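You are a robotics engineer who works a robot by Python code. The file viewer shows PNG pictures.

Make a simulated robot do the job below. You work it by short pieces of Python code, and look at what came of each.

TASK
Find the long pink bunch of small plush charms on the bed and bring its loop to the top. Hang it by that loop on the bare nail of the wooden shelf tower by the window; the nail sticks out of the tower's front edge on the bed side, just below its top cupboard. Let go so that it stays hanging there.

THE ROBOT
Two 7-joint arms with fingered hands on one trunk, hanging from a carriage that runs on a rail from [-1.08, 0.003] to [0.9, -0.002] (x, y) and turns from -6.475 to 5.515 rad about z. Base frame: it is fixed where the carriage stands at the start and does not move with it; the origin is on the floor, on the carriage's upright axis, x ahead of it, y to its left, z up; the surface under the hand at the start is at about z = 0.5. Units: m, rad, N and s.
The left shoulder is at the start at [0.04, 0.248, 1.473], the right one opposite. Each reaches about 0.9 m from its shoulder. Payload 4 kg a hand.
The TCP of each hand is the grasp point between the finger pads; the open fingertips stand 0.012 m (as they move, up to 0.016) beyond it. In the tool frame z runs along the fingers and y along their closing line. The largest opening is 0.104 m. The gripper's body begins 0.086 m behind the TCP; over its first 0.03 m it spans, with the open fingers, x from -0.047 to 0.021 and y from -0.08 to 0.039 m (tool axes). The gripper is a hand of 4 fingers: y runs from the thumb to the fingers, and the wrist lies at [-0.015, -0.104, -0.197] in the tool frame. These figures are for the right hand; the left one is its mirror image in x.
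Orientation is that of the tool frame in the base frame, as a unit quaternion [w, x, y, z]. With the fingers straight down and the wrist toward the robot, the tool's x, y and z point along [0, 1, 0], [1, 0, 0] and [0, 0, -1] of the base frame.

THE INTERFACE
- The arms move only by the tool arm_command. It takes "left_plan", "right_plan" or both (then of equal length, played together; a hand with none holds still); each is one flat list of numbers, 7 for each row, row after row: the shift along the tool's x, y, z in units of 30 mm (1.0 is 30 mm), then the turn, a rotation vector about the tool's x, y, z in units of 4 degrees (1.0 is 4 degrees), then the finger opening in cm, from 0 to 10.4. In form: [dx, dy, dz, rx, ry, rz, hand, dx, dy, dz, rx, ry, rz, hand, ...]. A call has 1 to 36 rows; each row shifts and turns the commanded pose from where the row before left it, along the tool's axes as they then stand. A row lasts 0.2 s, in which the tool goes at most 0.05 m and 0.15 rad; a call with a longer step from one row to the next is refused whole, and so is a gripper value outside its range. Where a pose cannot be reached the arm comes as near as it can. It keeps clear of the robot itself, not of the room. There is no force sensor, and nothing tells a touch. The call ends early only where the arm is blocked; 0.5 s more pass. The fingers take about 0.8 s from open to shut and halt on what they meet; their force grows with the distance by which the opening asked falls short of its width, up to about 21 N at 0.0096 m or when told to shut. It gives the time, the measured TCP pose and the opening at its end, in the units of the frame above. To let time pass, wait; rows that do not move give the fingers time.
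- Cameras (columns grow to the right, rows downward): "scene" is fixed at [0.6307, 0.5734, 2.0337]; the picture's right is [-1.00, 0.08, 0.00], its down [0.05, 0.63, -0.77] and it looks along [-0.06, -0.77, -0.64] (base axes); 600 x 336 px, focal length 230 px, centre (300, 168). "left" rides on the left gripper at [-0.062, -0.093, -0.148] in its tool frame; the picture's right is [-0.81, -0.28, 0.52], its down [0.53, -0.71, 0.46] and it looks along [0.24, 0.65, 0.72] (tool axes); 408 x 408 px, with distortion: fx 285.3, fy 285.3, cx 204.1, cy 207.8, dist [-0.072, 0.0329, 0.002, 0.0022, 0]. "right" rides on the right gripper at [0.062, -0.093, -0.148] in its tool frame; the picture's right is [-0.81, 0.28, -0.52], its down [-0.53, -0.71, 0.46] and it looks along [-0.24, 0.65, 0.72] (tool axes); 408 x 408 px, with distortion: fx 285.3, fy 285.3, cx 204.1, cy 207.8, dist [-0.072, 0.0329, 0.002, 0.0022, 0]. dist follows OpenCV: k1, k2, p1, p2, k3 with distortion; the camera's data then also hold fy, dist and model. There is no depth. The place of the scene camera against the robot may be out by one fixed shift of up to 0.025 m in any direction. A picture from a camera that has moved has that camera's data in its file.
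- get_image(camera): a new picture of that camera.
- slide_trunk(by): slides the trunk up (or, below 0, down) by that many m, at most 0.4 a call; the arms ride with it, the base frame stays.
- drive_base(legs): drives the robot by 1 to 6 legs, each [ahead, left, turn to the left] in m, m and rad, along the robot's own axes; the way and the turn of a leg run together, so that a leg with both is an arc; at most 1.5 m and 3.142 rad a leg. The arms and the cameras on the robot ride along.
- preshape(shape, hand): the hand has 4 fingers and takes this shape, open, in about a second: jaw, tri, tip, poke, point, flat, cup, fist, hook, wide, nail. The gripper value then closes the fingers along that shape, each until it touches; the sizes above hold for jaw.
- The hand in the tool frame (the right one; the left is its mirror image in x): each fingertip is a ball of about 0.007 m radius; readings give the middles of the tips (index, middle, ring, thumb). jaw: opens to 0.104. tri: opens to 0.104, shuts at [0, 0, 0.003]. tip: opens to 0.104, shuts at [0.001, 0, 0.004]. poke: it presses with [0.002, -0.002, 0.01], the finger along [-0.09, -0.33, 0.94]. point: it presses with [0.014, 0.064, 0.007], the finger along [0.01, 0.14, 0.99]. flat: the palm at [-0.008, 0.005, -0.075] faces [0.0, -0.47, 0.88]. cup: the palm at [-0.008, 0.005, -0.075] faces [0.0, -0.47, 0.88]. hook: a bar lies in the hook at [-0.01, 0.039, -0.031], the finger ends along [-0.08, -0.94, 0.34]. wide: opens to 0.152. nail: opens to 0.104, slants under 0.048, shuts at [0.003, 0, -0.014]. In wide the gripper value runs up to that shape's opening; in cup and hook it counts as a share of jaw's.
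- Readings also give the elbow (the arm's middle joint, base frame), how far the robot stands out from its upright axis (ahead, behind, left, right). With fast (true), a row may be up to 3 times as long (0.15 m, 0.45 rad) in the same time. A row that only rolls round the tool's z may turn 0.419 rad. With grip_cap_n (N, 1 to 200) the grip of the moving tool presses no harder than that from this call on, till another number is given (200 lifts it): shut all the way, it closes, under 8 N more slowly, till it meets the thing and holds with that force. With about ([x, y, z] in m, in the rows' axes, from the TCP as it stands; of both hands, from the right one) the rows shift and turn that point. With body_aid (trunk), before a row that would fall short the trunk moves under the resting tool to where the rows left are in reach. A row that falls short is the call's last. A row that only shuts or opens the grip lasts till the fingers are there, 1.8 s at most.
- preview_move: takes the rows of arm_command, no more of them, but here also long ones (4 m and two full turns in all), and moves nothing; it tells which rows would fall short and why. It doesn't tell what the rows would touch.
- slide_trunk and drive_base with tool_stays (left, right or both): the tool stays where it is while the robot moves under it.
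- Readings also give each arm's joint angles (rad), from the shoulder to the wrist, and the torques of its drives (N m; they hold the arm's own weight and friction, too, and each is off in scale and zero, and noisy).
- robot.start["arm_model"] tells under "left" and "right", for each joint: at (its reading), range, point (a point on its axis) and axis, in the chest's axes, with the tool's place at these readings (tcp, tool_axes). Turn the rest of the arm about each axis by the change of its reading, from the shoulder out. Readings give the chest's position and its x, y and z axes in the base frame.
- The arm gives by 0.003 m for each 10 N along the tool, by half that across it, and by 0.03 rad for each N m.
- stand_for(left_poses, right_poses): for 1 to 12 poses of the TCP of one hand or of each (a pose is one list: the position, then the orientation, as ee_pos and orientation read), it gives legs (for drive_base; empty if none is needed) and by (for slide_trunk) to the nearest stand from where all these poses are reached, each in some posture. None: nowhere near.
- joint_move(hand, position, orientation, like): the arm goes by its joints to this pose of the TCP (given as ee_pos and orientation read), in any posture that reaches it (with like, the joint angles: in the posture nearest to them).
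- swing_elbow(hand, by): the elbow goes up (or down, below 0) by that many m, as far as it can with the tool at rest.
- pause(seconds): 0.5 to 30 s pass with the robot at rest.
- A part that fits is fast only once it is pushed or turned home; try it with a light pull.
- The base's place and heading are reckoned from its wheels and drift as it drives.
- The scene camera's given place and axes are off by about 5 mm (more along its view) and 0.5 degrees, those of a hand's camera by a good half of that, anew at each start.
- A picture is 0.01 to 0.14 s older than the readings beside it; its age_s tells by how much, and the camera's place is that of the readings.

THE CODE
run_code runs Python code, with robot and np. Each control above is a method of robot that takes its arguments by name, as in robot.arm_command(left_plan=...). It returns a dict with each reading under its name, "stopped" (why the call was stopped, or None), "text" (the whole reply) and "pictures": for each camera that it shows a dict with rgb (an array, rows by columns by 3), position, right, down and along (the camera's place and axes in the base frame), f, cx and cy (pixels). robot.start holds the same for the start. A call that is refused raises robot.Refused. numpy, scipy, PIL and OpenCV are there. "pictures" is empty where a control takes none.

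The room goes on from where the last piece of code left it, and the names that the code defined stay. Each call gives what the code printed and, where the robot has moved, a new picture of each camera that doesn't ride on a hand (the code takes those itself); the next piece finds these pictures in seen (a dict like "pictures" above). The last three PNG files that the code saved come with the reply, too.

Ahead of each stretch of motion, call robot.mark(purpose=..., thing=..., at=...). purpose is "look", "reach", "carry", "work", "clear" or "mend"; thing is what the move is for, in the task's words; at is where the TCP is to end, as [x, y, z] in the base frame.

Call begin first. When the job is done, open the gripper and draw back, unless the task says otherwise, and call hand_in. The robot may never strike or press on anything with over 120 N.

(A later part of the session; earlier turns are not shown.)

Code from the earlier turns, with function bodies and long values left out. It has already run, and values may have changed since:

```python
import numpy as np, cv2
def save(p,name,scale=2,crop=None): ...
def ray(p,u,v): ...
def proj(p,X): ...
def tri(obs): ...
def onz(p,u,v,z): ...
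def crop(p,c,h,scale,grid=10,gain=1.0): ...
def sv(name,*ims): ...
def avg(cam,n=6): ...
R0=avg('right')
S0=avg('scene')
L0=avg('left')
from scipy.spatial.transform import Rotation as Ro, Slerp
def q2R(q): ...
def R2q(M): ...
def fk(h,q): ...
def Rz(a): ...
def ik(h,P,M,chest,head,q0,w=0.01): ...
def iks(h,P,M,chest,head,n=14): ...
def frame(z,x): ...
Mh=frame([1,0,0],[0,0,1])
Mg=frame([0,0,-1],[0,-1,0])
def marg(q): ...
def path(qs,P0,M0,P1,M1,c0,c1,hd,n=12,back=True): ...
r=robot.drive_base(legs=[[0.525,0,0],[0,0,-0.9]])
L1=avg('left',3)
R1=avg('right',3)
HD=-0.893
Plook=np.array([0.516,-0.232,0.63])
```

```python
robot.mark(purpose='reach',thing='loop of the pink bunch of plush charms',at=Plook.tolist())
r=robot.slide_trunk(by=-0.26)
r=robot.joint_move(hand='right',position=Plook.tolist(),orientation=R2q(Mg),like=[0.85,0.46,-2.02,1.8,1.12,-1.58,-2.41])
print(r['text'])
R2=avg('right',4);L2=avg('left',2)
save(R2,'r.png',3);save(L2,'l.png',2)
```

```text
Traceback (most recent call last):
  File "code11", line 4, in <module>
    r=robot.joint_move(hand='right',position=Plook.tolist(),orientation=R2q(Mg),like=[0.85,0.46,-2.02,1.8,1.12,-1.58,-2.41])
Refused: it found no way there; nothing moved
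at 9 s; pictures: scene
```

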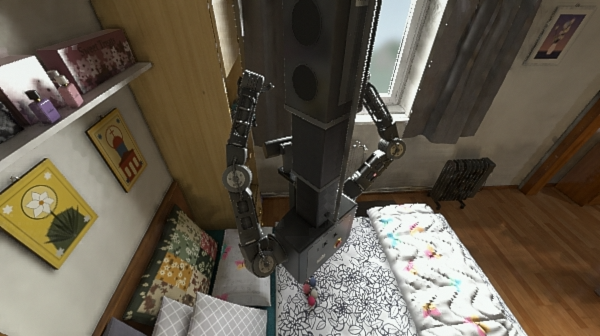

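```python
print(r['text'])
st=r
def pose(st,h='right'): return np.array(st[h+'_ee_pos']),q2R(st[h+'_orientation'])
def rows_from(poses,P0,M0,hands):
    out=[];P,M=np.array(P0),M0
    if np.isscalar(hands): hands=[hands]*len(poses)
    for (Pn,Mn),g in zip(poses,hands):
        out+=list(M.T@(np.array(Pn)-P)/0.03)+list(np.degrees(Ro.from_matrix(M.T@Mn).as_rotvec())/4)+[g]
        P,M=np.array(Pn),Mn
    return [float(v) for v in out]
def interp(P0,M0,P1,M1,n,ease=False):
    sl=Slerp([0,1],Ro.from_matrix([M0,M1]));ts=np.arange(1,n+1)/n
    if ease: ts=0.5*ts+0.5*(3*ts**2-2*ts**3)
    return [((1-t)*np.array(P0)+t*np.array(P1),sl(min(t,1)).as_matrix()) for t in ts]
P0,M0=pose(st);C=np.array(st['chest position']);q0=np.array(st['right_joint angles'])
ps=interp(P0,M0,Plook,Mg,24)
pv=robot.preview_move(right_plan=rows_from(ps,P0,M0,10.4));print(pv['text'])
q=q0.copy()
for P,M in ps:
    q,e=ik('right',P,M,C,HD,q,0.03);print(P.round(2),q.round(2),round(e,3),(Rz(HD)@fk('right',q)[2][3]+C).round(2))
qt=np.array([0.85,0.46,-2.02,1.8,1.12,-1.58,-2.41])
for t in np.linspace(0,1,11):
    p,Rm,pts=fk('right',q0+(qt-q0)*t);print(round(t,1),(Rz(HD)@p+C).round(2),(Rz(HD)@Rm[:,2]).round(2),(Rz(HD)@pts[3]+C).round(2))
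```

```text
time: 8.8
left_ee_pos: [0.8013, -0.3695, 1.5471]
left_orientation: [0.0, 0.943, 0.334, 0.0]
left_width: 0.1036
left_shape: jaw
left_fingertips: [[-0.0057, 0.0581, 0.0024], [0.0107, 0.0591, 0.0038], [0.0282, 0.0599, 0.0006], [-0.0001, -0.0582, 0.0014]]
left_joint angles: [2.463, -0.113, -1.114, 0.585, 1.344, -2.009, 0.707]
left_joint torques: [12.23, 6.5, 3.32, -0.97, -0.3, 0.44, 0.24]
left_elbow: [0.8171, -0.064, 1.4675]
right_ee_pos: [0.3922, -0.4402, 1.5233]
right_orientation: [0.0, 0.943, 0.332, 0.0]
right_width: 0.1038
right_shape: jaw
right_fingertips: [[0.0066, 0.0577, 0.003], [-0.0112, 0.0598, 0.0035], [-0.0286, 0.0593, 0.0004], [0.0, -0.0588, 0.0015]]
right_joint angles: [0.408, 2.279, 0.632, 1.489, -0.878, 1.871, -2.8]
right_joint torques: [1.4, 8.36, 3.21, -3.85, -0.26, -0.68, 0.1]
right_elbow: [0.1322, -0.2831, 1.4304]
trunk travel left (down, up): [-0.335, 0.428]
robot x, y, heading: [0.5305, -0.0013, -0.893]
stands out: [0.535, 0.104, 0.311, 0.562]
chest position: [0.5252, -0.0021, 1.2142]
chest axes: [[0.6266, -0.7794, 0.0001], [0.7794, 0.6266, 0.0], [-0.0001, 0.0001, 1.0]]
right hand would fall short: row 8, 9, 10, 11, 12, 13, 14, 15, 16, 17, 18, 19, 20, 21, 22, 23, 24 (row 8: joint 4 at its end (1 is at the shoulder); short by 0.04 m and 0.087 rad; another posture of the arm reaches the last pose; with body_aid the robot looks for a place from which the rows are in reach)
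right fingertips at the last pose, as now bent (base frame): [[0.459, -0.24, 0.627], [0.458, -0.223, 0.626], [0.458, -0.206, 0.63], [0.576, -0.234, 0.628]]
[ 0.4  -0.43  1.49] [ 0.52  2.24  0.54  1.68 -0.9   1.82 -2.65] 0.0 [ 0.11 -0.28  1.41]
[ 0.4  -0.42  1.45] [ 0.64  2.23  0.44  1.85 -0.91  1.78 -2.52] 0.0 [ 0.1  -0.27  1.4 ]
[ 0.41 -0.41  1.41] [ 0.74  2.23  0.35  2.   -0.93  1.74 -2.38] 0.0 [ 0.09 -0.26  1.39]
[ 0.41 -0.41  1.37] [ 0.82  2.23  0.28  2.15 -0.94  1.71 -2.24] 0.0 [ 0.08 -0.24  1.38]
[ 0.42 -0.4   1.34] [ 0.87  2.24  0.23  2.28 -0.96  1.68 -2.1 ] 0.0 [ 0.08 -0.24  1.37]
[ 0.42 -0.39  1.3 ] [ 0.9   2.25  0.2   2.4  -0.97  1.66 -1.94] 0.001 [ 0.07 -0.23  1.37]
[ 0.43 -0.38  1.26] [ 0.89  2.25  0.2   2.51 -0.98  1.65 -1.78] 0.02 [ 0.07 -0.23  1.37]
[ 0.43 -0.37  1.23] [ 0.72  2.29  0.27  2.51 -0.95  1.65 -1.64] 0.273 [ 0.09 -0.24  1.4 ]
[ 0.44 -0.36  1.19] [ 0.5   2.32  0.37  2.51 -0.94  1.65 -1.46] 0.496 [ 0.12 -0.27  1.43]
[ 0.44 -0.35  1.15] [ 0.23  2.36  0.51  2.51 -0.95  1.65 -1.22] 0.675 [ 0.17 -0.3   1.46]
[ 0.45 -0.34  1.11] [-0.1   2.41  0.67  2.51 -0.99  1.67 -0.93] 0.791 [ 0.23 -0.35  1.46]
[ 0.45 -0.34  1.08] [-0.45  2.47  0.84  2.51 -1.06  1.72 -0.6 ] 0.834 [ 0.3  -0.41  1.45]
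[ 0.46 -0.33  1.04] [-0.77  2.53  0.96  2.51 -1.15  1.77 -0.28] 0.805 [ 0.36 -0.45  1.4 ]
[ 0.46 -0.32  1.  ] [-1.08  2.57  1.05  2.51 -1.27  1.85  0.01] 0.715 [ 0.4  -0.49  1.33]
[ 0.47 -0.31  0.96] [-1.15  2.57  0.97  2.51 -1.36  1.77  0.11] 0.596 [ 0.4  -0.5   1.31]
[ 0.47 -0.3   0.93] [-1.15  2.57  0.85  2.51 -1.44  1.62  0.17] 0.499 [ 0.4  -0.5   1.31]
[ 0.48 -0.29  0.89] [-1.15  2.57  0.74  2.51 -1.51  1.48  0.23] 0.462 [ 0.4  -0.5   1.31]
[ 0.49 -0.28  0.85] [-1.15  2.57  0.63  2.51 -1.59  1.33  0.3 ] 0.518 [ 0.4  -0.5   1.31]
[ 0.49 -0.28  0.82] [-1.15  2.57  0.53  2.51 -1.66  1.18  0.37] 0.662 [ 0.4 -0.5  1.3]
[ 0.5  -0.27  0.78] [-1.15  2.57  0.44  2.51 -1.73  1.04  0.45] 0.867 [ 0.39 -0.5   1.3 ]
[ 0.5  -0.26  0.74] [-1.15  2.57  0.36  2.49 -1.76  0.91  0.5 ] 1.111 [ 0.39 -0.5   1.3 ]
[ 0.51 -0.25  0.7 ] [-1.15  2.57  0.3   2.46 -1.74  0.79  0.52] 1.377 [ 0.39 -0.5   1.3 ]
[ 0.51 -0.24  0.67] [-1.15  2.57  0.25  2.43 -1.71  0.68  0.53] 1.662 [ 0.39 -0.5   1.3 ]
[ 0.52 -0.23  0.63] [-1.15  2.57  0.2   2.4  -1.67  0.6   0.54] 1.964 [ 0.39 -0.5   1.3 ]
0.0 [ 0.39 -0.44  1.52] [ 0. -0. -1.] [ 0.13 -0.28  1.43]
0.1 [ 0.43 -0.52  1.49] [ 0.39  0.23 -0.89] [ 0.11 -0.32  1.38]
0.2 [ 0.47 -0.59  1.45] [ 0.71  0.42 -0.56] [ 0.1  -0.36  1.33]
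0.3 [ 0.51 -0.67  1.41] [ 0.88  0.46 -0.1 ] [ 0.11 -0.39  1.27]
0.4 [ 0.55 -0.75  1.32] [0.92 0.26 0.3 ] [ 0.13 -0.42  1.21]
0.5 [ 0.6  -0.79  1.18] [ 0.89 -0.07  0.44] [ 0.16 -0.44  1.16]
0.6 [ 0.66 -0.77  1.  ] [ 0.89 -0.37  0.27] [ 0.19 -0.45  1.11]
0.7 [ 0.71 -0.66  0.82] [ 0.88 -0.46 -0.12] [ 0.24 -0.46  1.07]
0.8 [ 0.7  -0.49  0.69] [ 0.76 -0.32 -0.56] [ 0.29 -0.46  1.04]
0.9 [ 0.63 -0.33  0.63] [ 0.46 -0.09 -0.89] [ 0.35 -0.45  1.02]
1.0 [ 0.52 -0.24  0.63] [ 0. -0. -1.] [ 0.4  -0.43  1.  ]
at 9 s; pictures: scene
```

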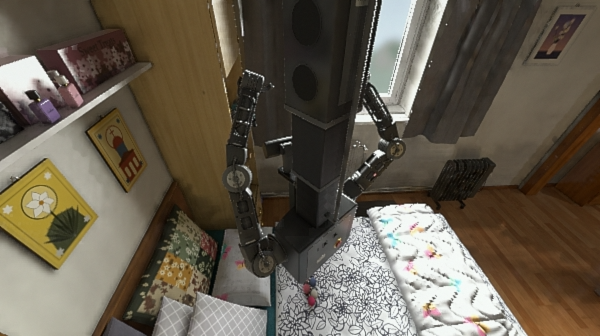

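```python
qm=q0+(qt-q0)*0.5; qm[3]+=0.15
p,Rm,pts=fk('right',qm);Pm=Rz(HD)@p+C;Mm=Rz(HD)@Rm;print(Pm)
for a,b in((q0,qm),(qm,qt)):
    T=np.array([Rz(HD)@fk('right',a+(b-a)*t)[0]+C for t in np.linspace(0,1,11)])
    d=T[-1]-T[0];d/=np.linalg.norm(d);print(np.linalg.norm(np.cross(T-T[0],d),axis=1).max(),T.min(0),T.max(0))
robot.mark(purpose='reach',thing='loop of the pink bunch of plush charms',at=Plook.tolist())
r=robot.joint_move(hand='right',position=Pm.tolist(),orientation=R2q(Mm),like=qm.tolist())
print(r['stopped'],r['right_joint angles'],r['right_ee_pos'])
if not r['stopped']:
    r=robot.joint_move(hand='right',position=Plook.tolist(),orientation=R2q(Mg),like=qt.tolist())
st=r;print(r['text'])
R2=avg('right',4)
save(R2,'r.png',3)
```

```text
[ 0.6471 -0.7216  1.1904]
0.06618638269517021 [ 0.3919 -0.7216  1.1904] [ 0.6471 -0.4414  1.5235]
0.2162570523373945 [ 0.516  -0.727   0.6238] [ 0.7346 -0.236   1.1904]
Traceback (most recent call last):
  File "code13", line 8, in <module>
    r=robot.joint_move(hand='right',position=Pm.tolist(),orientation=R2q(Mm),like=qm.tolist())
Refused: it found no way there; nothing moved
at 9 s; pictures: scene
```

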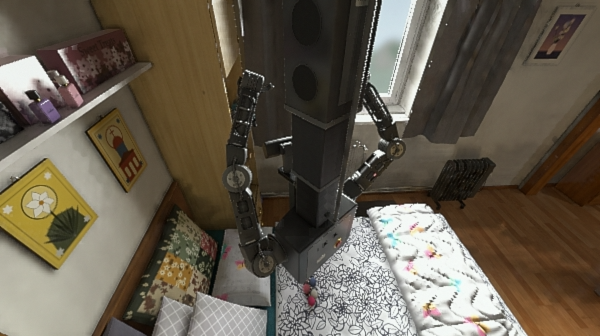

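```python
def jpath(qa,qb,n):
    out=[]
    for t in np.arange(1,n+1)/n:
        p,Rm,_=fk('right',qa+(qb-qa)*t);out.append((Rz(HD)@p+C,Rz(HD)@Rm))
    return out
Pg=np.array([0.516,-0.23,0.51]);Ph=np.array([0.88,-0.61,1.61])
tail=[(Pg,Mg),(np.array([0.52,-0.25,0.8]),Mg),(np.array([0.72,-0.5,1.05]),Slerp([0,1],Ro.from_matrix([Mg,Mh]))(0.7).as_matrix()),(np.array([0.8,-0.61,1.35]),Mh),(Ph,Mh)]
for nm,qq in [('B',qt),('A',np.array([0.85,0.46,-2.02,1.8,1.12-np.pi,1.58,-2.41+np.pi])),('C',ik('right',Plook,Mg,C,HD,np.array([-0.29,-0.15,-0.42,1.25,-0.63,-1.61,2.64]),0.02)[0])]:
    ps=jpath(q0,qq,20)
    print(nm,qq.round(2),np.array([p for p,_ in ps])[::3].round(2).tolist())
    try: print(robot.preview_move(right_plan=rows_from(ps+tail,P0,M0,10.4))['text'])
    except robot.Refused as e: print(e)
```

```text
B [ 0.85  0.46 -2.02  1.8   1.12 -1.58 -2.41] [[0.41, -0.48, 1.5], [0.47, -0.59, 1.45], [0.53, -0.71, 1.37], [0.6, -0.79, 1.18], [0.69, -0.72, 0.91], [0.7, -0.49, 0.69], [0.57, -0.27, 0.62]]
right hand would fall short: row 25 (row 25: joint 3, 7 at its end (1 is at the shoulder); short by 0.081 m and 0.017 rad; another posture of the arm reaches the last pose; with body_aid the robot looks for a place from which the rows are in reach)
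right fingertips at the last pose, as now bent (base frame): [[0.883, -0.668, 1.616], [0.884, -0.669, 1.599], [0.88, -0.669, 1.582], [0.882, -0.551, 1.61]]
A [ 0.85  0.46 -2.02  1.8  -2.02  1.58  0.73] [[0.38, -0.49, 1.49], [0.36, -0.61, 1.33], [0.39, -0.66, 1.13], [0.45, -0.61, 0.93], [0.51, -0.5, 0.78], [0.54, -0.37, 0.69], [0.53, -0.26, 0.64]]
every row is in reach
right fingertips at the last pose, as now bent (base frame): [[0.883, -0.669, 1.616], [0.884, -0.67, 1.599], [0.88, -0.67, 1.582], [0.882, -0.552, 1.61]]
C [-0.53 -0.23 -0.35  1.8  -0.74 -1.89  2.51] [[0.43, -0.5, 1.51], [0.5, -0.66, 1.46], [0.49, -0.81, 1.33], [0.45, -0.87, 1.09], [0.44, -0.77, 0.82], [0.46, -0.56, 0.64], [0.5, -0.31, 0.61]]
right hand would fall short: row 22, 23 (row 22: the arm would meet the robot's body; short by 0.141 m and 0.0 rad; another posture of the arm reaches the last pose; with body_aid the robot looks for a place from which the rows are in reach)
right fingertips at the last pose, as now bent (base frame): [[0.883, -0.669, 1.616], [0.884, -0.67, 1.599], [0.88, -0.67, 1.582], [0.882, -0.552, 1.61]]
at 9 s; pictures: scene
```

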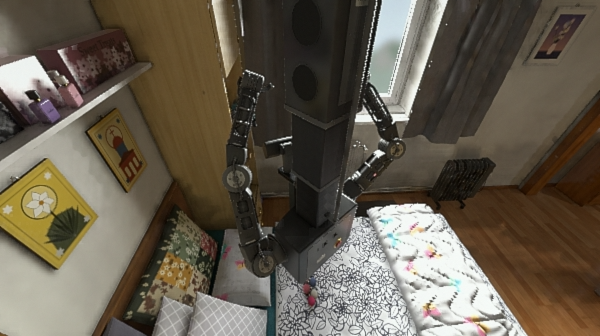

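```python
def resample(ps,P0,M0,dl=0.045,da=0.135,ease=True,nmin=2):
    Ps=np.array([P0]+[p for p,_ in ps]);Ms=Ro.from_matrix([M0]+[m for _,m in ps])
    c=np.maximum(np.linalg.norm(np.diff(Ps,axis=0),axis=1)/dl,(Ms[:-1].inv()*Ms[1:]).magnitude()/da)+1e-9
    s=np.r_[0,np.cumsum(c)]
    n=max(nmin,int(np.ceil(s[-1]+(2 if ease else 0))))
    w=np.ones(n)
    if ease and n>=5: w[[0,-1]]=0.35;w[[1,-2]]=0.7
    u=np.cumsum(w)/w.sum()*s[-1];u=np.minimum(u,s[-1])
    sl=Slerp(s,Ms)
    return [(np.array([np.interp(x,s,Ps[:,k]) for k in range(3)]),sl(x).as_matrix()) for x in u]
qA=np.array([0.85,0.46,-2.02,1.8,1.12-np.pi,1.58,-2.41+np.pi])
ps=jpath(q0,qA,40);ps[-1]=(Plook,Mg)
ps=resample(ps,P0,M0);print(len(ps))
plan=rows_from(ps,P0,M0,10.4)
pv=robot.preview_move(right_plan=plan);print(pv['text'])
if 'every row' in pv['text'] and len(ps)<=36:
    robot.mark(purpose='reach',thing='loop of the pink bunch of plush charms',at=Plook.tolist())
    st=robot.arm_command(right_plan=plan);print(st['text'])
    R2=avg('right',4)
    save(R2,'r.png',3)
```

```text
32
every row is in reach
right fingertips at the last pose, as now bent (base frame): [[0.458, -0.24, 0.626], [0.457, -0.223, 0.625], [0.457, -0.206, 0.629], [0.575, -0.233, 0.627]]
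time: 16.1
left_ee_pos: [0.8015, -0.3693, 1.5466]
left_orientation: [0.0, 0.943, 0.334, -0.001]
left_width: 0.1036
left_shape: jaw
left_fingertips: [[-0.0057, 0.0581, 0.0024], [0.0107, 0.0591, 0.0038], [0.0282, 0.0599, 0.0006], [-0.0001, -0.0582, 0.0014]]
left_joint angles: [2.468, -0.12, -1.114, 0.569, 1.342, -2.009, 0.698]
left_joint torques: [12.02, 6.57, 3.53, -0.51, -0.39, 0.47, 0.23]
left_elbow: [0.8102, -0.0676, 1.4712]
right_ee_pos: [0.5169, -0.2328, 0.6287]
right_orientation: [0.0, -0.706, 0.708, -0.001]
right_width: 0.1038
right_shape: jaw
right_fingertips: [[0.0066, 0.0577, 0.003], [-0.0112, 0.0598, 0.0035], [-0.0286, 0.0593, 0.0004], [0.0, -0.0588, 0.0015]]
right_joint angles: [0.518, 0.534, -1.642, 1.801, -2.286, 1.815, 0.579]
right_joint torques: [7.37, 0.98, 3.89, 4.72, 0.43, 0.67, -0.04]
right_elbow: [0.337, -0.3872, 0.9538]
right joints allow a turn about the tool's z of: [3.665, -1.571]
trunk travel left (down, up): [-0.335, 0.428]
robot x, y, heading: [0.5305, -0.0012, -0.893]
stands out: [0.535, 0.094, 0.311, 0.452]
chest position: [0.5245, -0.002, 1.2124]
chest axes: [[0.6265, -0.7794, -0.0001], [0.7794, 0.6265, 0.0], [0.0001, -0.0001, 1.0]]
at 16 s; pictures: scene, r.png
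```

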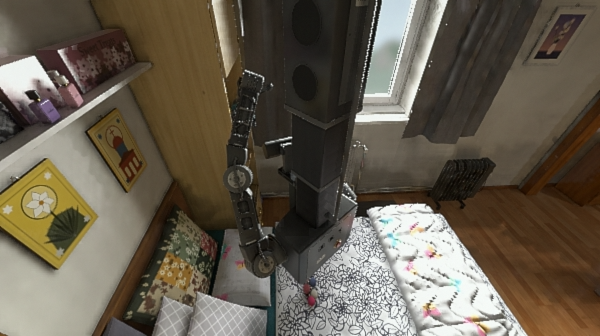

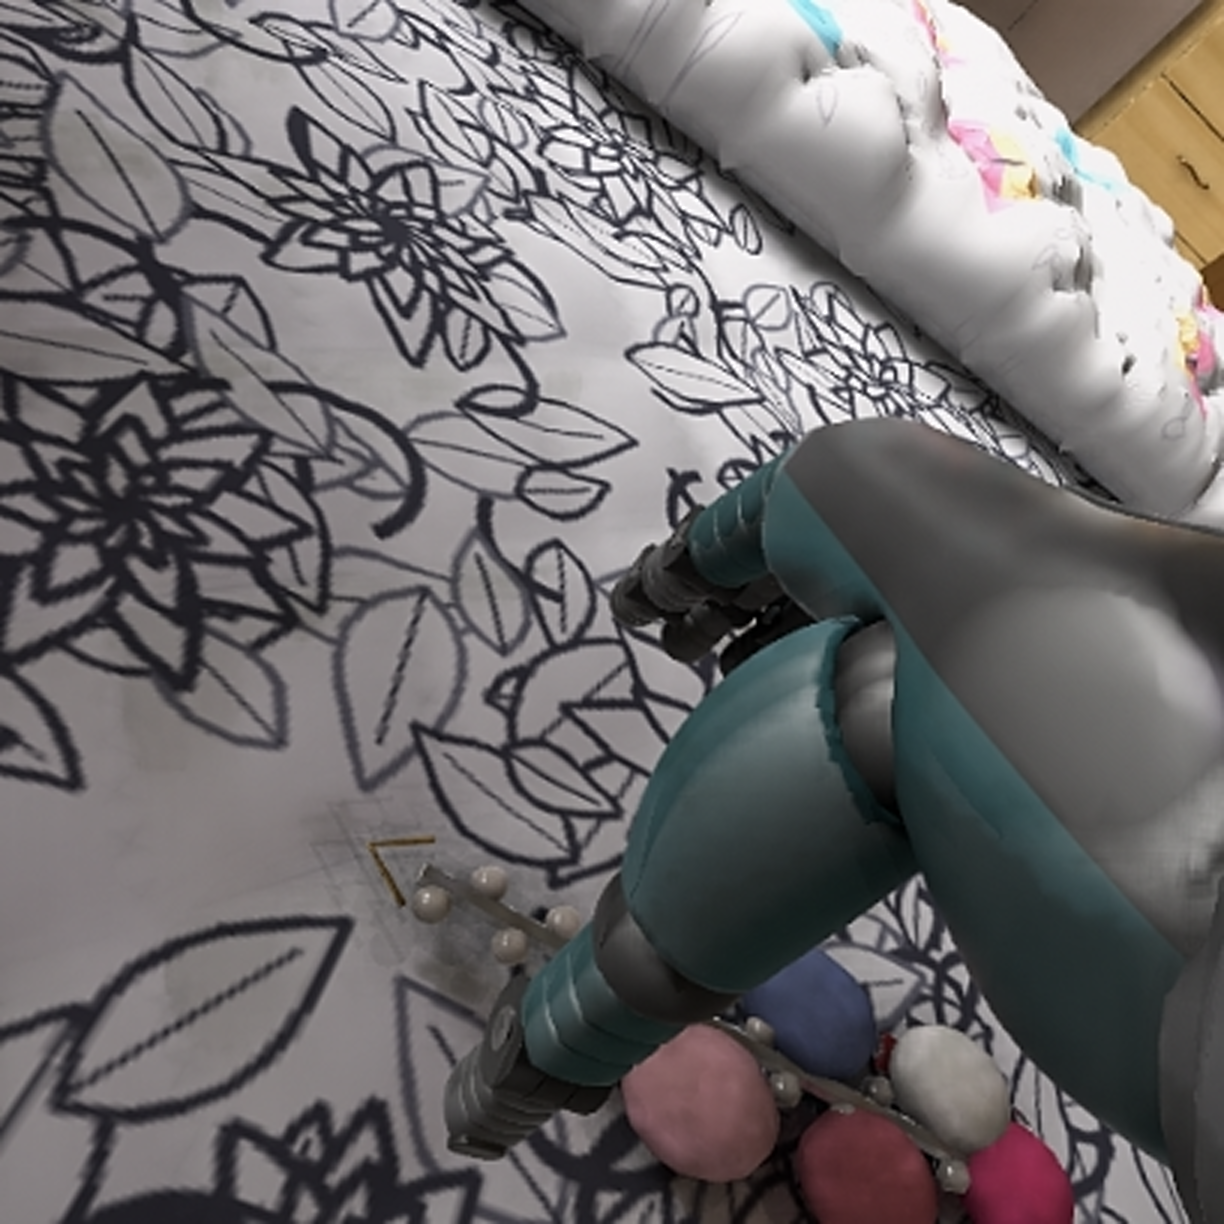

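```python
sv('a.png',crop(R2,(145,296),50,11,gain=1.5))
sv('b.png',crop(R2,(280,350),85,7,gain=1.4))
for nm,uv in dict(apex=(123.5,281.7),e1=(144.5,279.5),e2=(133.5,301),stem=(142,290.5),b1=(143,301),b2=(163,293.5),b3=(169.5,315),b4=(187,307)).items():
    print(nm,[onz(R2,*uv,z).round(4) for z in (0.51,0.52,0.53,0.54)])
print('leaf',tri([(R2,116,306.5),(R0,47.8,286)]))
print('leaf2',tri([(R2,133.5,326.5),(R0,43.8,281.3)]))
print('pink',tri([(R2,233.3,367.5),(R0,22,270),(L0,381.7,333)]))
print('apex',tri([(R2,123.5,281.7),(R0,46.8,288.8)]))
```

```text
apex [array([ 0.5075, -0.2546,  0.51  ]), array([ 0.5113, -0.2561,  0.52  ]), array([ 0.5151, -0.2576,  0.53  ]), array([ 0.5189, -0.2591,  0.54  ])]
e1 [array([ 0.4956, -0.2369,  0.51  ]), array([ 0.4998, -0.2391,  0.52  ]), array([ 0.504 , -0.2413,  0.53  ]), array([ 0.5082, -0.2434,  0.54  ])]
e2 [array([ 0.5193, -0.2379,  0.51  ]), array([ 0.5227, -0.24  ,  0.52  ]), array([ 0.526 , -0.2422,  0.53  ]), array([ 0.5293, -0.2443,  0.54  ])]
stem [array([ 0.5066, -0.2346,  0.51  ]), array([ 0.5104, -0.2369,  0.52  ]), array([ 0.5142, -0.2391,  0.53  ]), array([ 0.518 , -0.2414,  0.54  ])]
b1 [array([ 0.5152, -0.2295,  0.51  ]), array([ 0.5187, -0.2319,  0.52  ]), array([ 0.5221, -0.2344,  0.53  ]), array([ 0.5256, -0.2368,  0.54  ])]
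b2 [array([ 0.4992, -0.2137,  0.51  ]), array([ 0.5033, -0.2167,  0.52  ]), array([ 0.5073, -0.2198,  0.53  ]), array([ 0.5114, -0.2228,  0.54  ])]
b3 [array([ 0.5153, -0.1993,  0.51  ]), array([ 0.5188, -0.2029,  0.52  ]), array([ 0.5223, -0.2065,  0.53  ]), array([ 0.5258, -0.2101,  0.54  ])]
b4 [array([ 0.4998, -0.1844,  0.51  ]), array([ 0.5038, -0.1885,  0.52  ]), array([ 0.5079, -0.1927,  0.53  ]), array([ 0.5119, -0.1968,  0.54  ])]
leaf (array([ 0.5291, -0.2454,  0.5011]), [0.0037, 0.0037])
leaf2 (array([ 0.5385, -0.2204,  0.4993]), [0.0051, 0.0051])
pink (array([ 0.5349, -0.1171,  0.5157]), [0.0013, 0.0039, 0.0029])
apex (array([ 0.512, -0.251,  0.52 ]), [0.0051, 0.0051])
at 16 s; pictures: a.png, b.png
```

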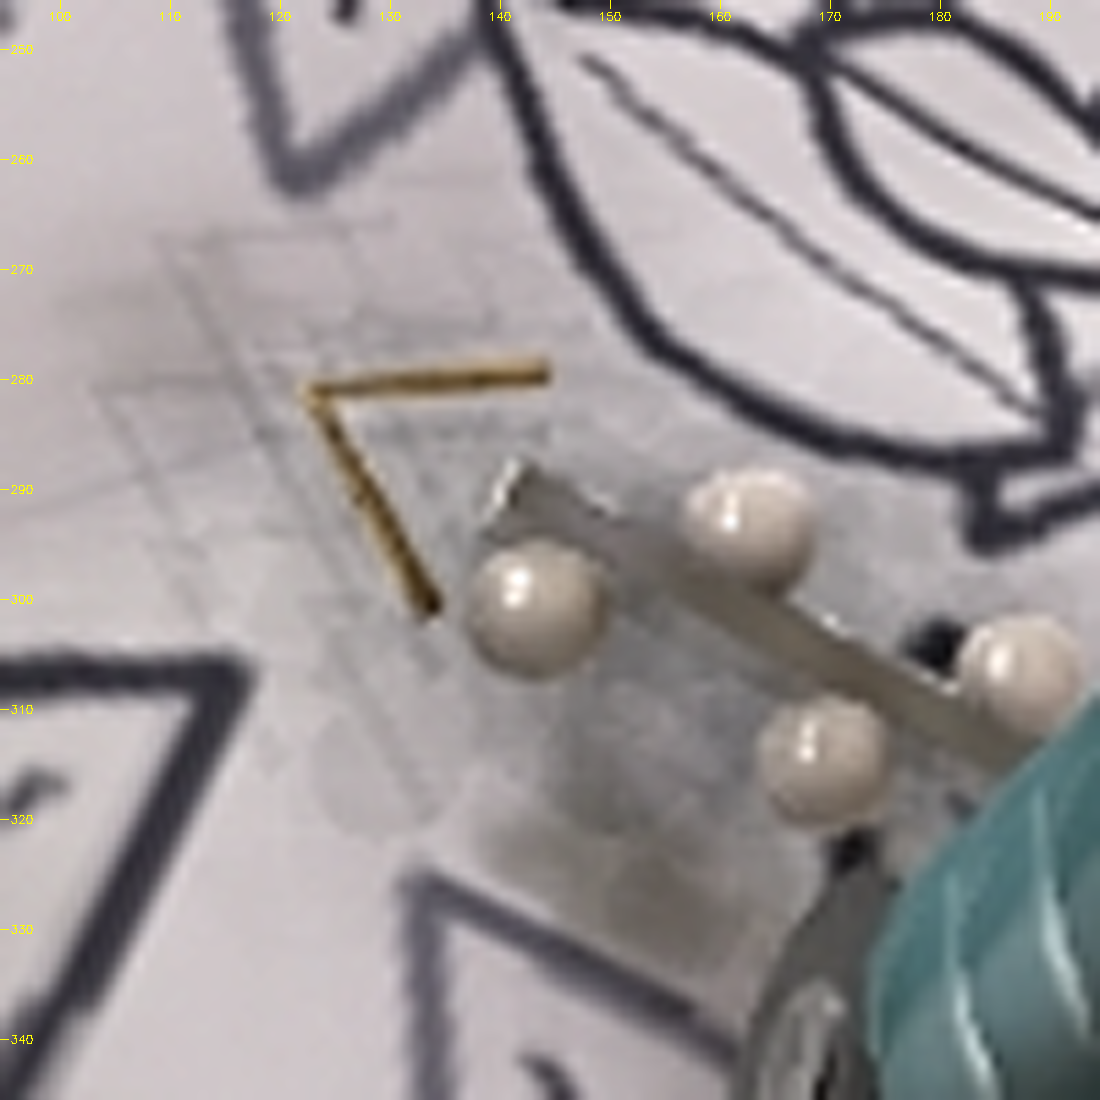

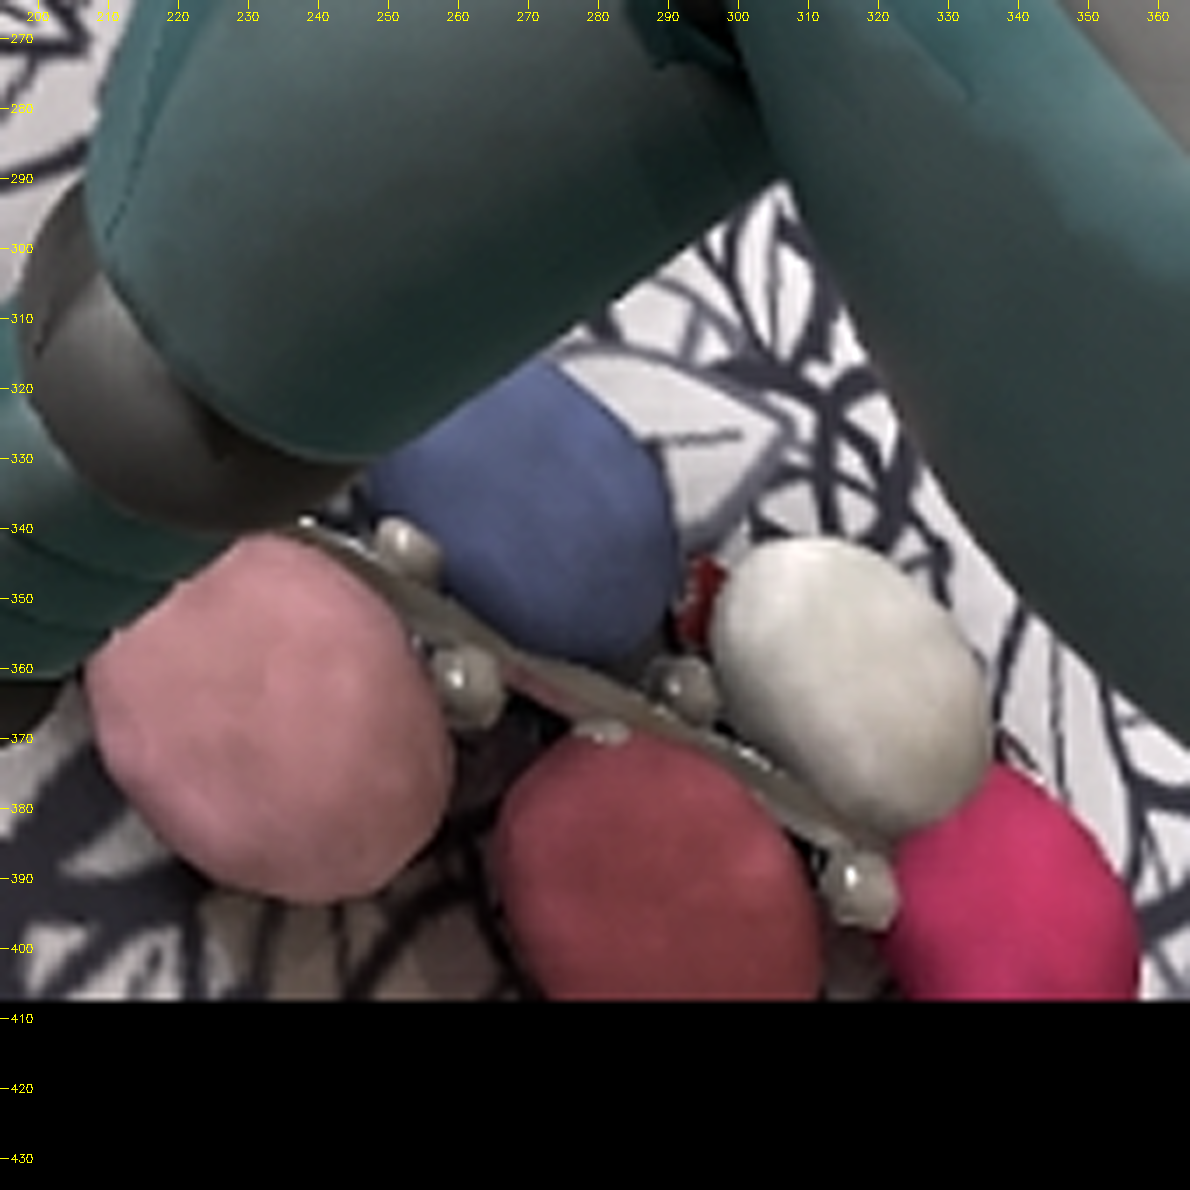

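```python
for uv in [(142,290.5),(165,302),(185,314),(245,345),(285,366),(312,383)]: print(uv,onz(R2,*uv,0.519))
for uv in [(252.5,343.5),(261.5,362.5),(292.5,363),(317.5,391.5)]: print('pearl',uv,onz(R2,*uv,0.519))
def go(P1,M1,g0,g1=None,dl=0.03,da=0.1,nmin=2,ease=True,via=None,**kw):
    global st,cmd
    P0,M0=cmd
    pts=[];a=(P0,M0)
    for b in (via or [])+[(np.array(P1,float),M1)]:
        pts+=interp(a[0],a[1],b[0],b[1],20);a=b
    ps=resample(pts,P0,M0,dl,da,ease,nmin)
    g=np.linspace(g0,g0 if g1 is None else g1,len(ps)+1)[1:]
    st=robot.arm_command(right_plan=rows_from(ps,P0,M0,list(g)),**kw)
    cmd=(np.array(P1,float),M1)
    P,M=pose(st);print('stopped',st['stopped'],'rows',len(ps),'pos',P,'err',P-cmd[0],np.degrees(Ro.from_matrix(M@M1.T).as_rotvec()).round(2),'w',st['right_width'],'q',st['right_joint angles'])
    return st
cmd=(Plook.copy(),Mg.copy())
robot.mark(purpose='reach',thing='stem of the pink bunch, just under its loop',at=[0.511,-0.19,0.517])
go([0.511,-0.192,0.562],Mg,10.4,5.5,dl=0.025,nmin=5)
R3=avg('right',4);save(R3,'r.png',3)
```

```text
(142, 290.5) [ 0.51   -0.2366  0.519 ]
(165, 302) [ 0.5094 -0.2114  0.519 ]
(185, 314) [ 0.5106 -0.1878  0.519 ]
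(245, 345) [ 0.5106 -0.1121  0.519 ]
(285, 366) [ 0.5111 -0.0549  0.519 ]
(312, 383) [ 0.5145 -0.0126  0.519 ]
pearl (252.5, 343.5) [ 0.5054 -0.103   0.519 ]
pearl (261.5, 362.5) [ 0.5192 -0.0876  0.519 ]
pearl (292.5, 363) [ 0.5042 -0.0444  0.519 ]
pearl (317.5, 391.5) [ 0.5203 -0.0034  0.519 ]
stopped None rows 6 pos [ 0.511  -0.1925  0.5615] err [ 0.     -0.0005 -0.0005] [ 0.08  0.08 -0.16] w 0.0561 q [0.433, 0.407, -1.703, 1.569, -2.36, 1.682, 0.571]
at 18 s; pictures: scene, r.png
```

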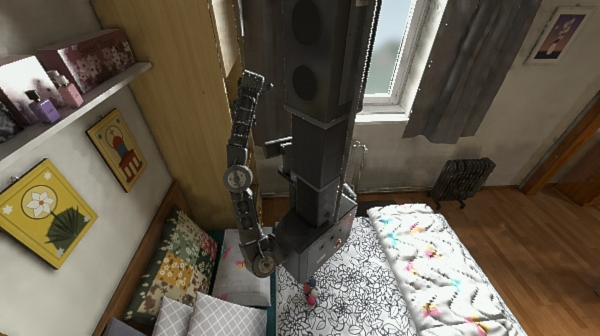

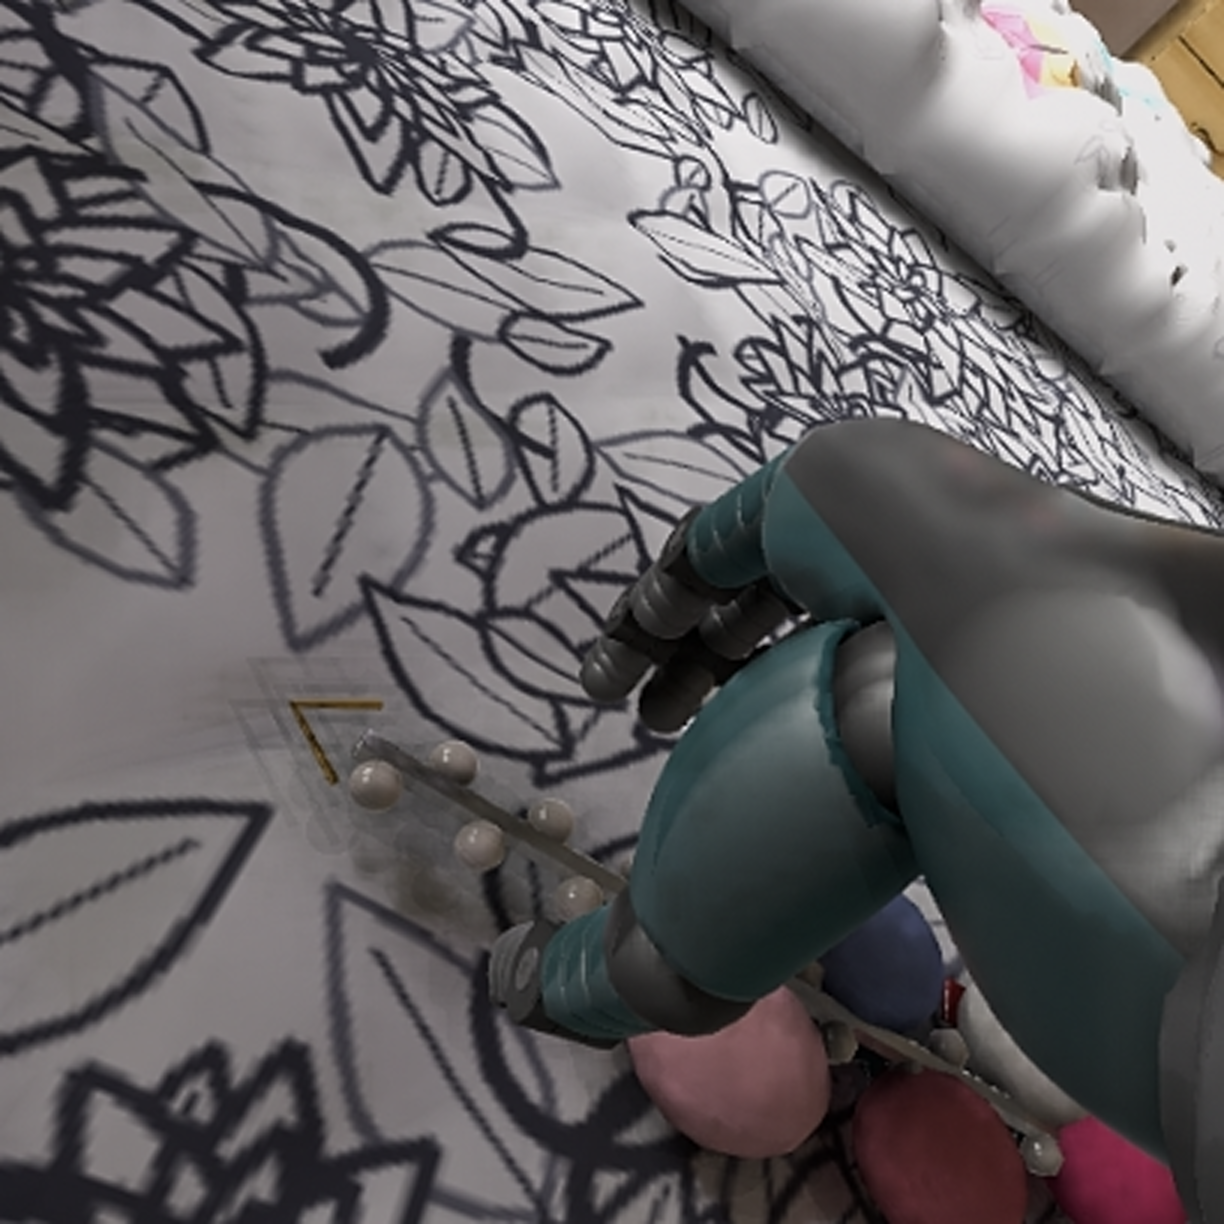

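```python
sv('a.png',crop(R3,(122,250),36,15,gain=1.6))
sv('b.png',crop(R3,(170,275),45,12,gain=1.6))
sv('c.png',crop(R2,(140,292),27,20,gain=1.6))
# bed plane by dense matching
def gray(p): return cv2.cvtColor(p['rgb'],cv2.COLOR_RGB2GRAY).astype(np.float32)
def projN(p,X):
    d=X-p['position'];c=np.c_[d@p['right'],d@p['down'],d@p['along']]
    x,y=c[:,0]/c[:,2],c[:,1]/c[:,2]
    if 'dist' in p:
        k1,k2,p1,p2,_=p['dist'];r2=x*x+y*y;s=1+k1*r2+k2*r2*r2
        x,y=x*s+2*p1*x*y+p2*(r2+2*x*x),y*s+p1*(r2+2*y*y)+2*p2*x*y
    return np.c_[p['cx']+p['f']*x,p['cy']+p['f']*y]
def ortho(p,xs,ys,z):
    X,Y=np.meshgrid(xs,ys);uv=projN(p,np.c_[X.ravel(),Y.ravel(),np.full(X.size,z)]).astype(np.float32)
    return cv2.remap(gray(p),uv[:,0].reshape(X.shape),uv[:,1].reshape(X.shape),cv2.INTER_LINEAR)
for c in [(0.47,-0.24),(0.55,-0.25),(0.44,-0.27),(0.40,-0.22)]:
    xs=np.arange(-.025,.025,.0005)+c[0];ys=np.arange(-.025,.025,.0005)+c[1]
    sc=[(np.corrcoef(ortho(R2,xs,ys,z).ravel(),ortho(R3,xs,ys,z).ravel())[0,1],z) for z in np.arange(0.47,0.53,0.001)]
    print(c,max(sc))
```

```text
(0.47, -0.24) (np.float64(0.9768434113459409), np.float64(0.516))
(0.55, -0.25) (np.float64(0.9751797557623293), np.float64(0.516))
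(0.44, -0.27) (np.float64(0.9608799442875309), np.float64(0.514))
(0.4, -0.22) (np.float64(0.9763058047955089), np.float64(0.517))
at 18 s; pictures: a.png, b.png, c.png
```

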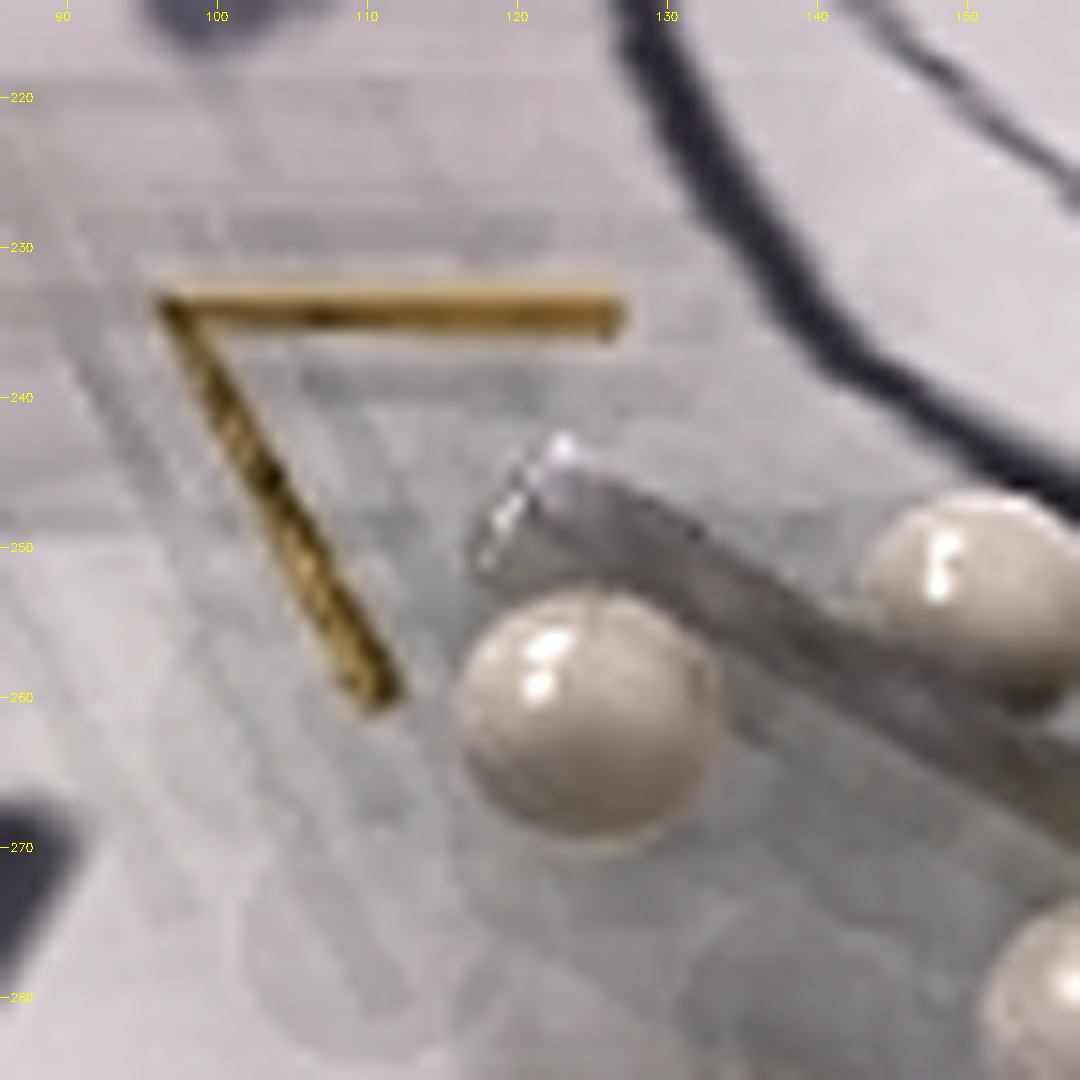

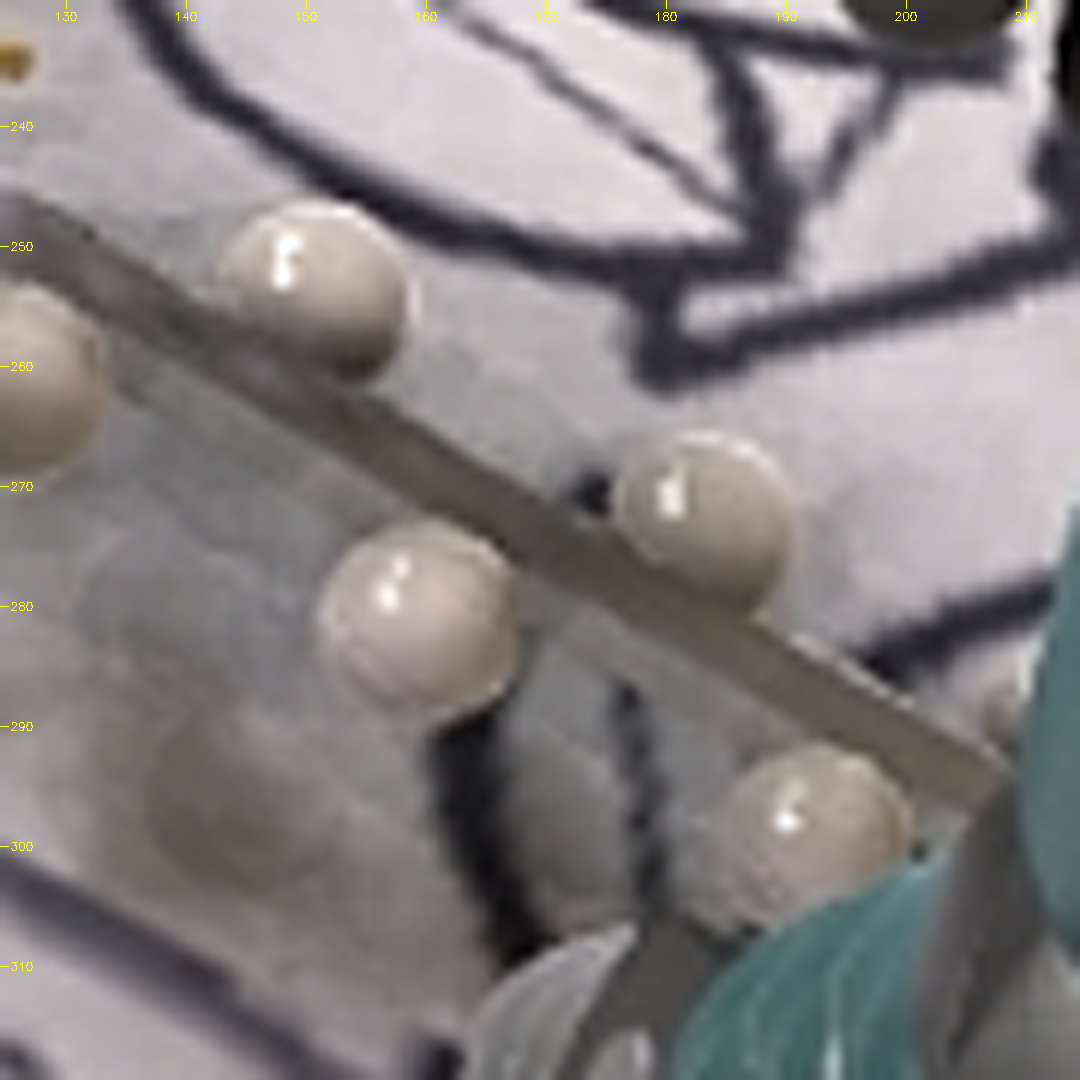

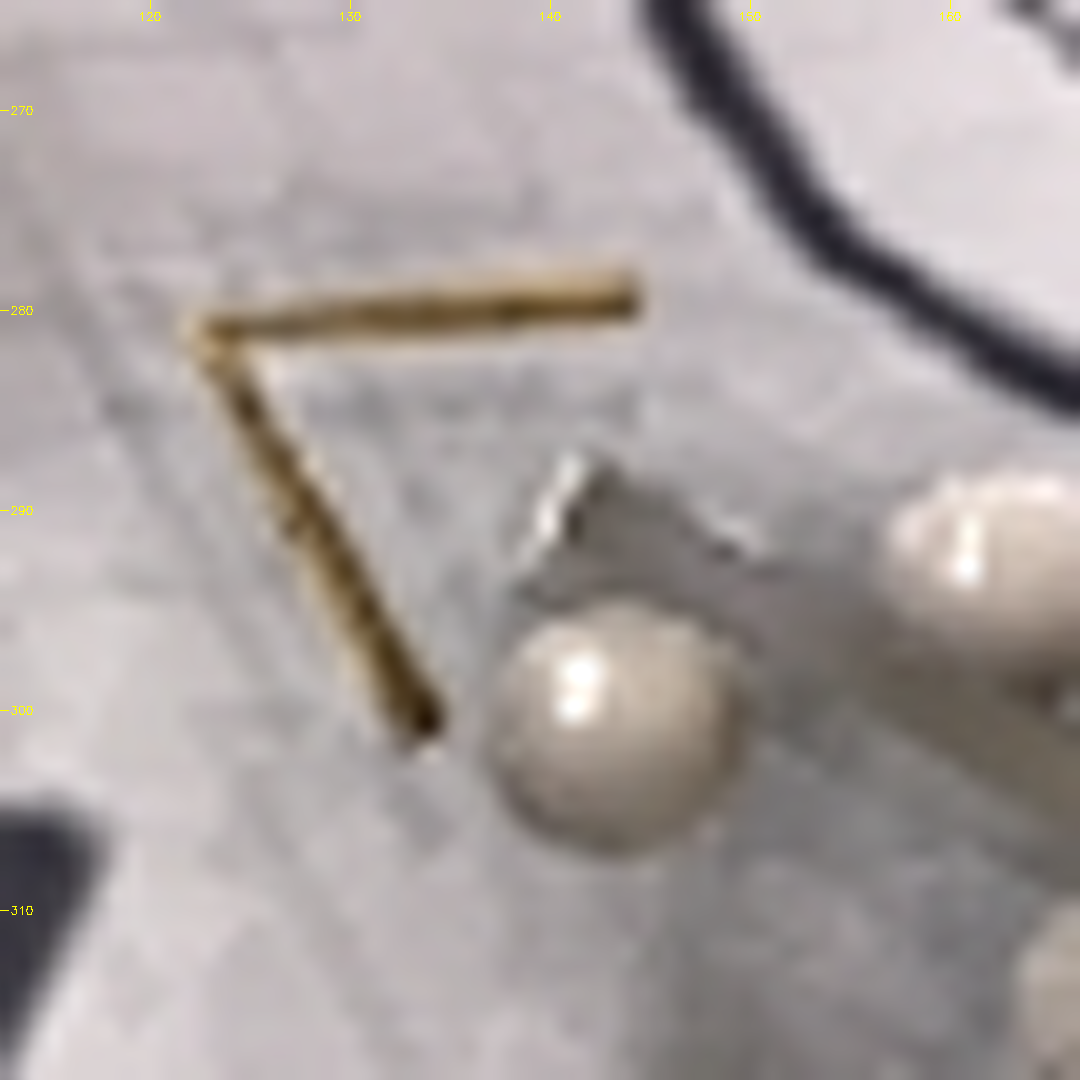

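```python
F2=dict(apex=(122.9,281.2),e1=(144.4,279.2),e2=(133.6,301.2),stem=(140.3,290.6),b1=(143.3,301),b2=(162.7,293.8),b3=(169.4,315),b4=(187.3,307.3))
F3=dict(apex=(96.8,234),e1=(127,234.4),e2=(110.8,260.2),stem=(120,247.8),b1=(124.8,261.5),b2=(151,253.8),b3=(159.4,281),b4=(183.2,273))
for k in F2: print(k,tri([(R2,*F2[k]),(R3,*F3[k])]))
print('leaf',tri([(R2,117.8,306),(R3,91.3,268)]))
print('pearl far',tri([(R2,317.5,391.5),(R3,347.3,384.5)]))
print(R2['position'],R3['position'])
# far views against the near orthophoto: shift and height
def match(p,c,z,ref,zr,blur):
    xs=np.arange(-.06,.06,.001)+c[0];ys=np.arange(-.05,.05,.001)+c[1]
    T=cv2.GaussianBlur(ortho(ref,xs,ys,zr),(0,0),blur)
    I=ortho(p,np.arange(-.09,.09,.001)+c[0],np.arange(-.08,.08,.001)+c[1],z)
    m=cv2.matchTemplate(I,T,cv2.TM_CCOEFF_NORMED);j=np.unravel_index(m.argmax(),m.shape)
    return m.max(),(j[1]-30),(j[0]-30)
for z in (0.49,0.5,0.51,0.52): print(z,match(R0,(0.46,-0.29),z,R2,0.516,2),match(S0,(0.46,-0.29),z,R2,0.516,3))
```

```text
apex (array([ 0.5165, -0.2588,  0.5345]), [0.0002, 0.0002])
e1 (array([ 0.5047, -0.2418,  0.5326]), [0.0003, 0.0003])
e2 (array([ 0.5274, -0.2428,  0.5345]), [0.0003, 0.0003])
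stem (array([ 0.5167, -0.2415,  0.5346]), [0.0001, 0.0001])
b1 (array([ 0.5223, -0.2343,  0.5317]), [0.0003, 0.0003])
b2 (array([ 0.5098, -0.2214,  0.5355]), [0.0003, 0.0003])
b3 (array([ 0.5243, -0.2085,  0.536 ]), [0.0002, 0.0002])
b4 (array([ 0.5104, -0.1947,  0.5361]), [0.0001, 0.0001])
leaf (array([ 0.5316, -0.2502,  0.5174]), [0.0005, 0.0005])
pearl far (array([ 0.5245, -0.0182,  0.532 ]), [0.0003, 0.0003])
[ 0.6083 -0.2949  0.7771] [ 0.6022 -0.2562  0.7096]
0.49 (np.float32(0.8187846), np.int64(-4), np.int64(11)) (np.float32(0.80876714), np.int64(-2), np.int64(-16))
0.5 (np.float32(0.8346538), np.int64(-6), np.int64(11)) (np.float32(0.81533897), np.int64(-1), np.int64(-10))
0.51 (np.float32(0.8511318), np.int64(-8), np.int64(10)) (np.float32(0.81893164), np.int64(1), np.int64(-4))
0.52 (np.float32(0.86528945), np.int64(-10), np.int64(10)) (np.float32(0.82133573), np.int64(2), np.int64(2))
at 18 s; pictures: none, as the robot has not moved
```

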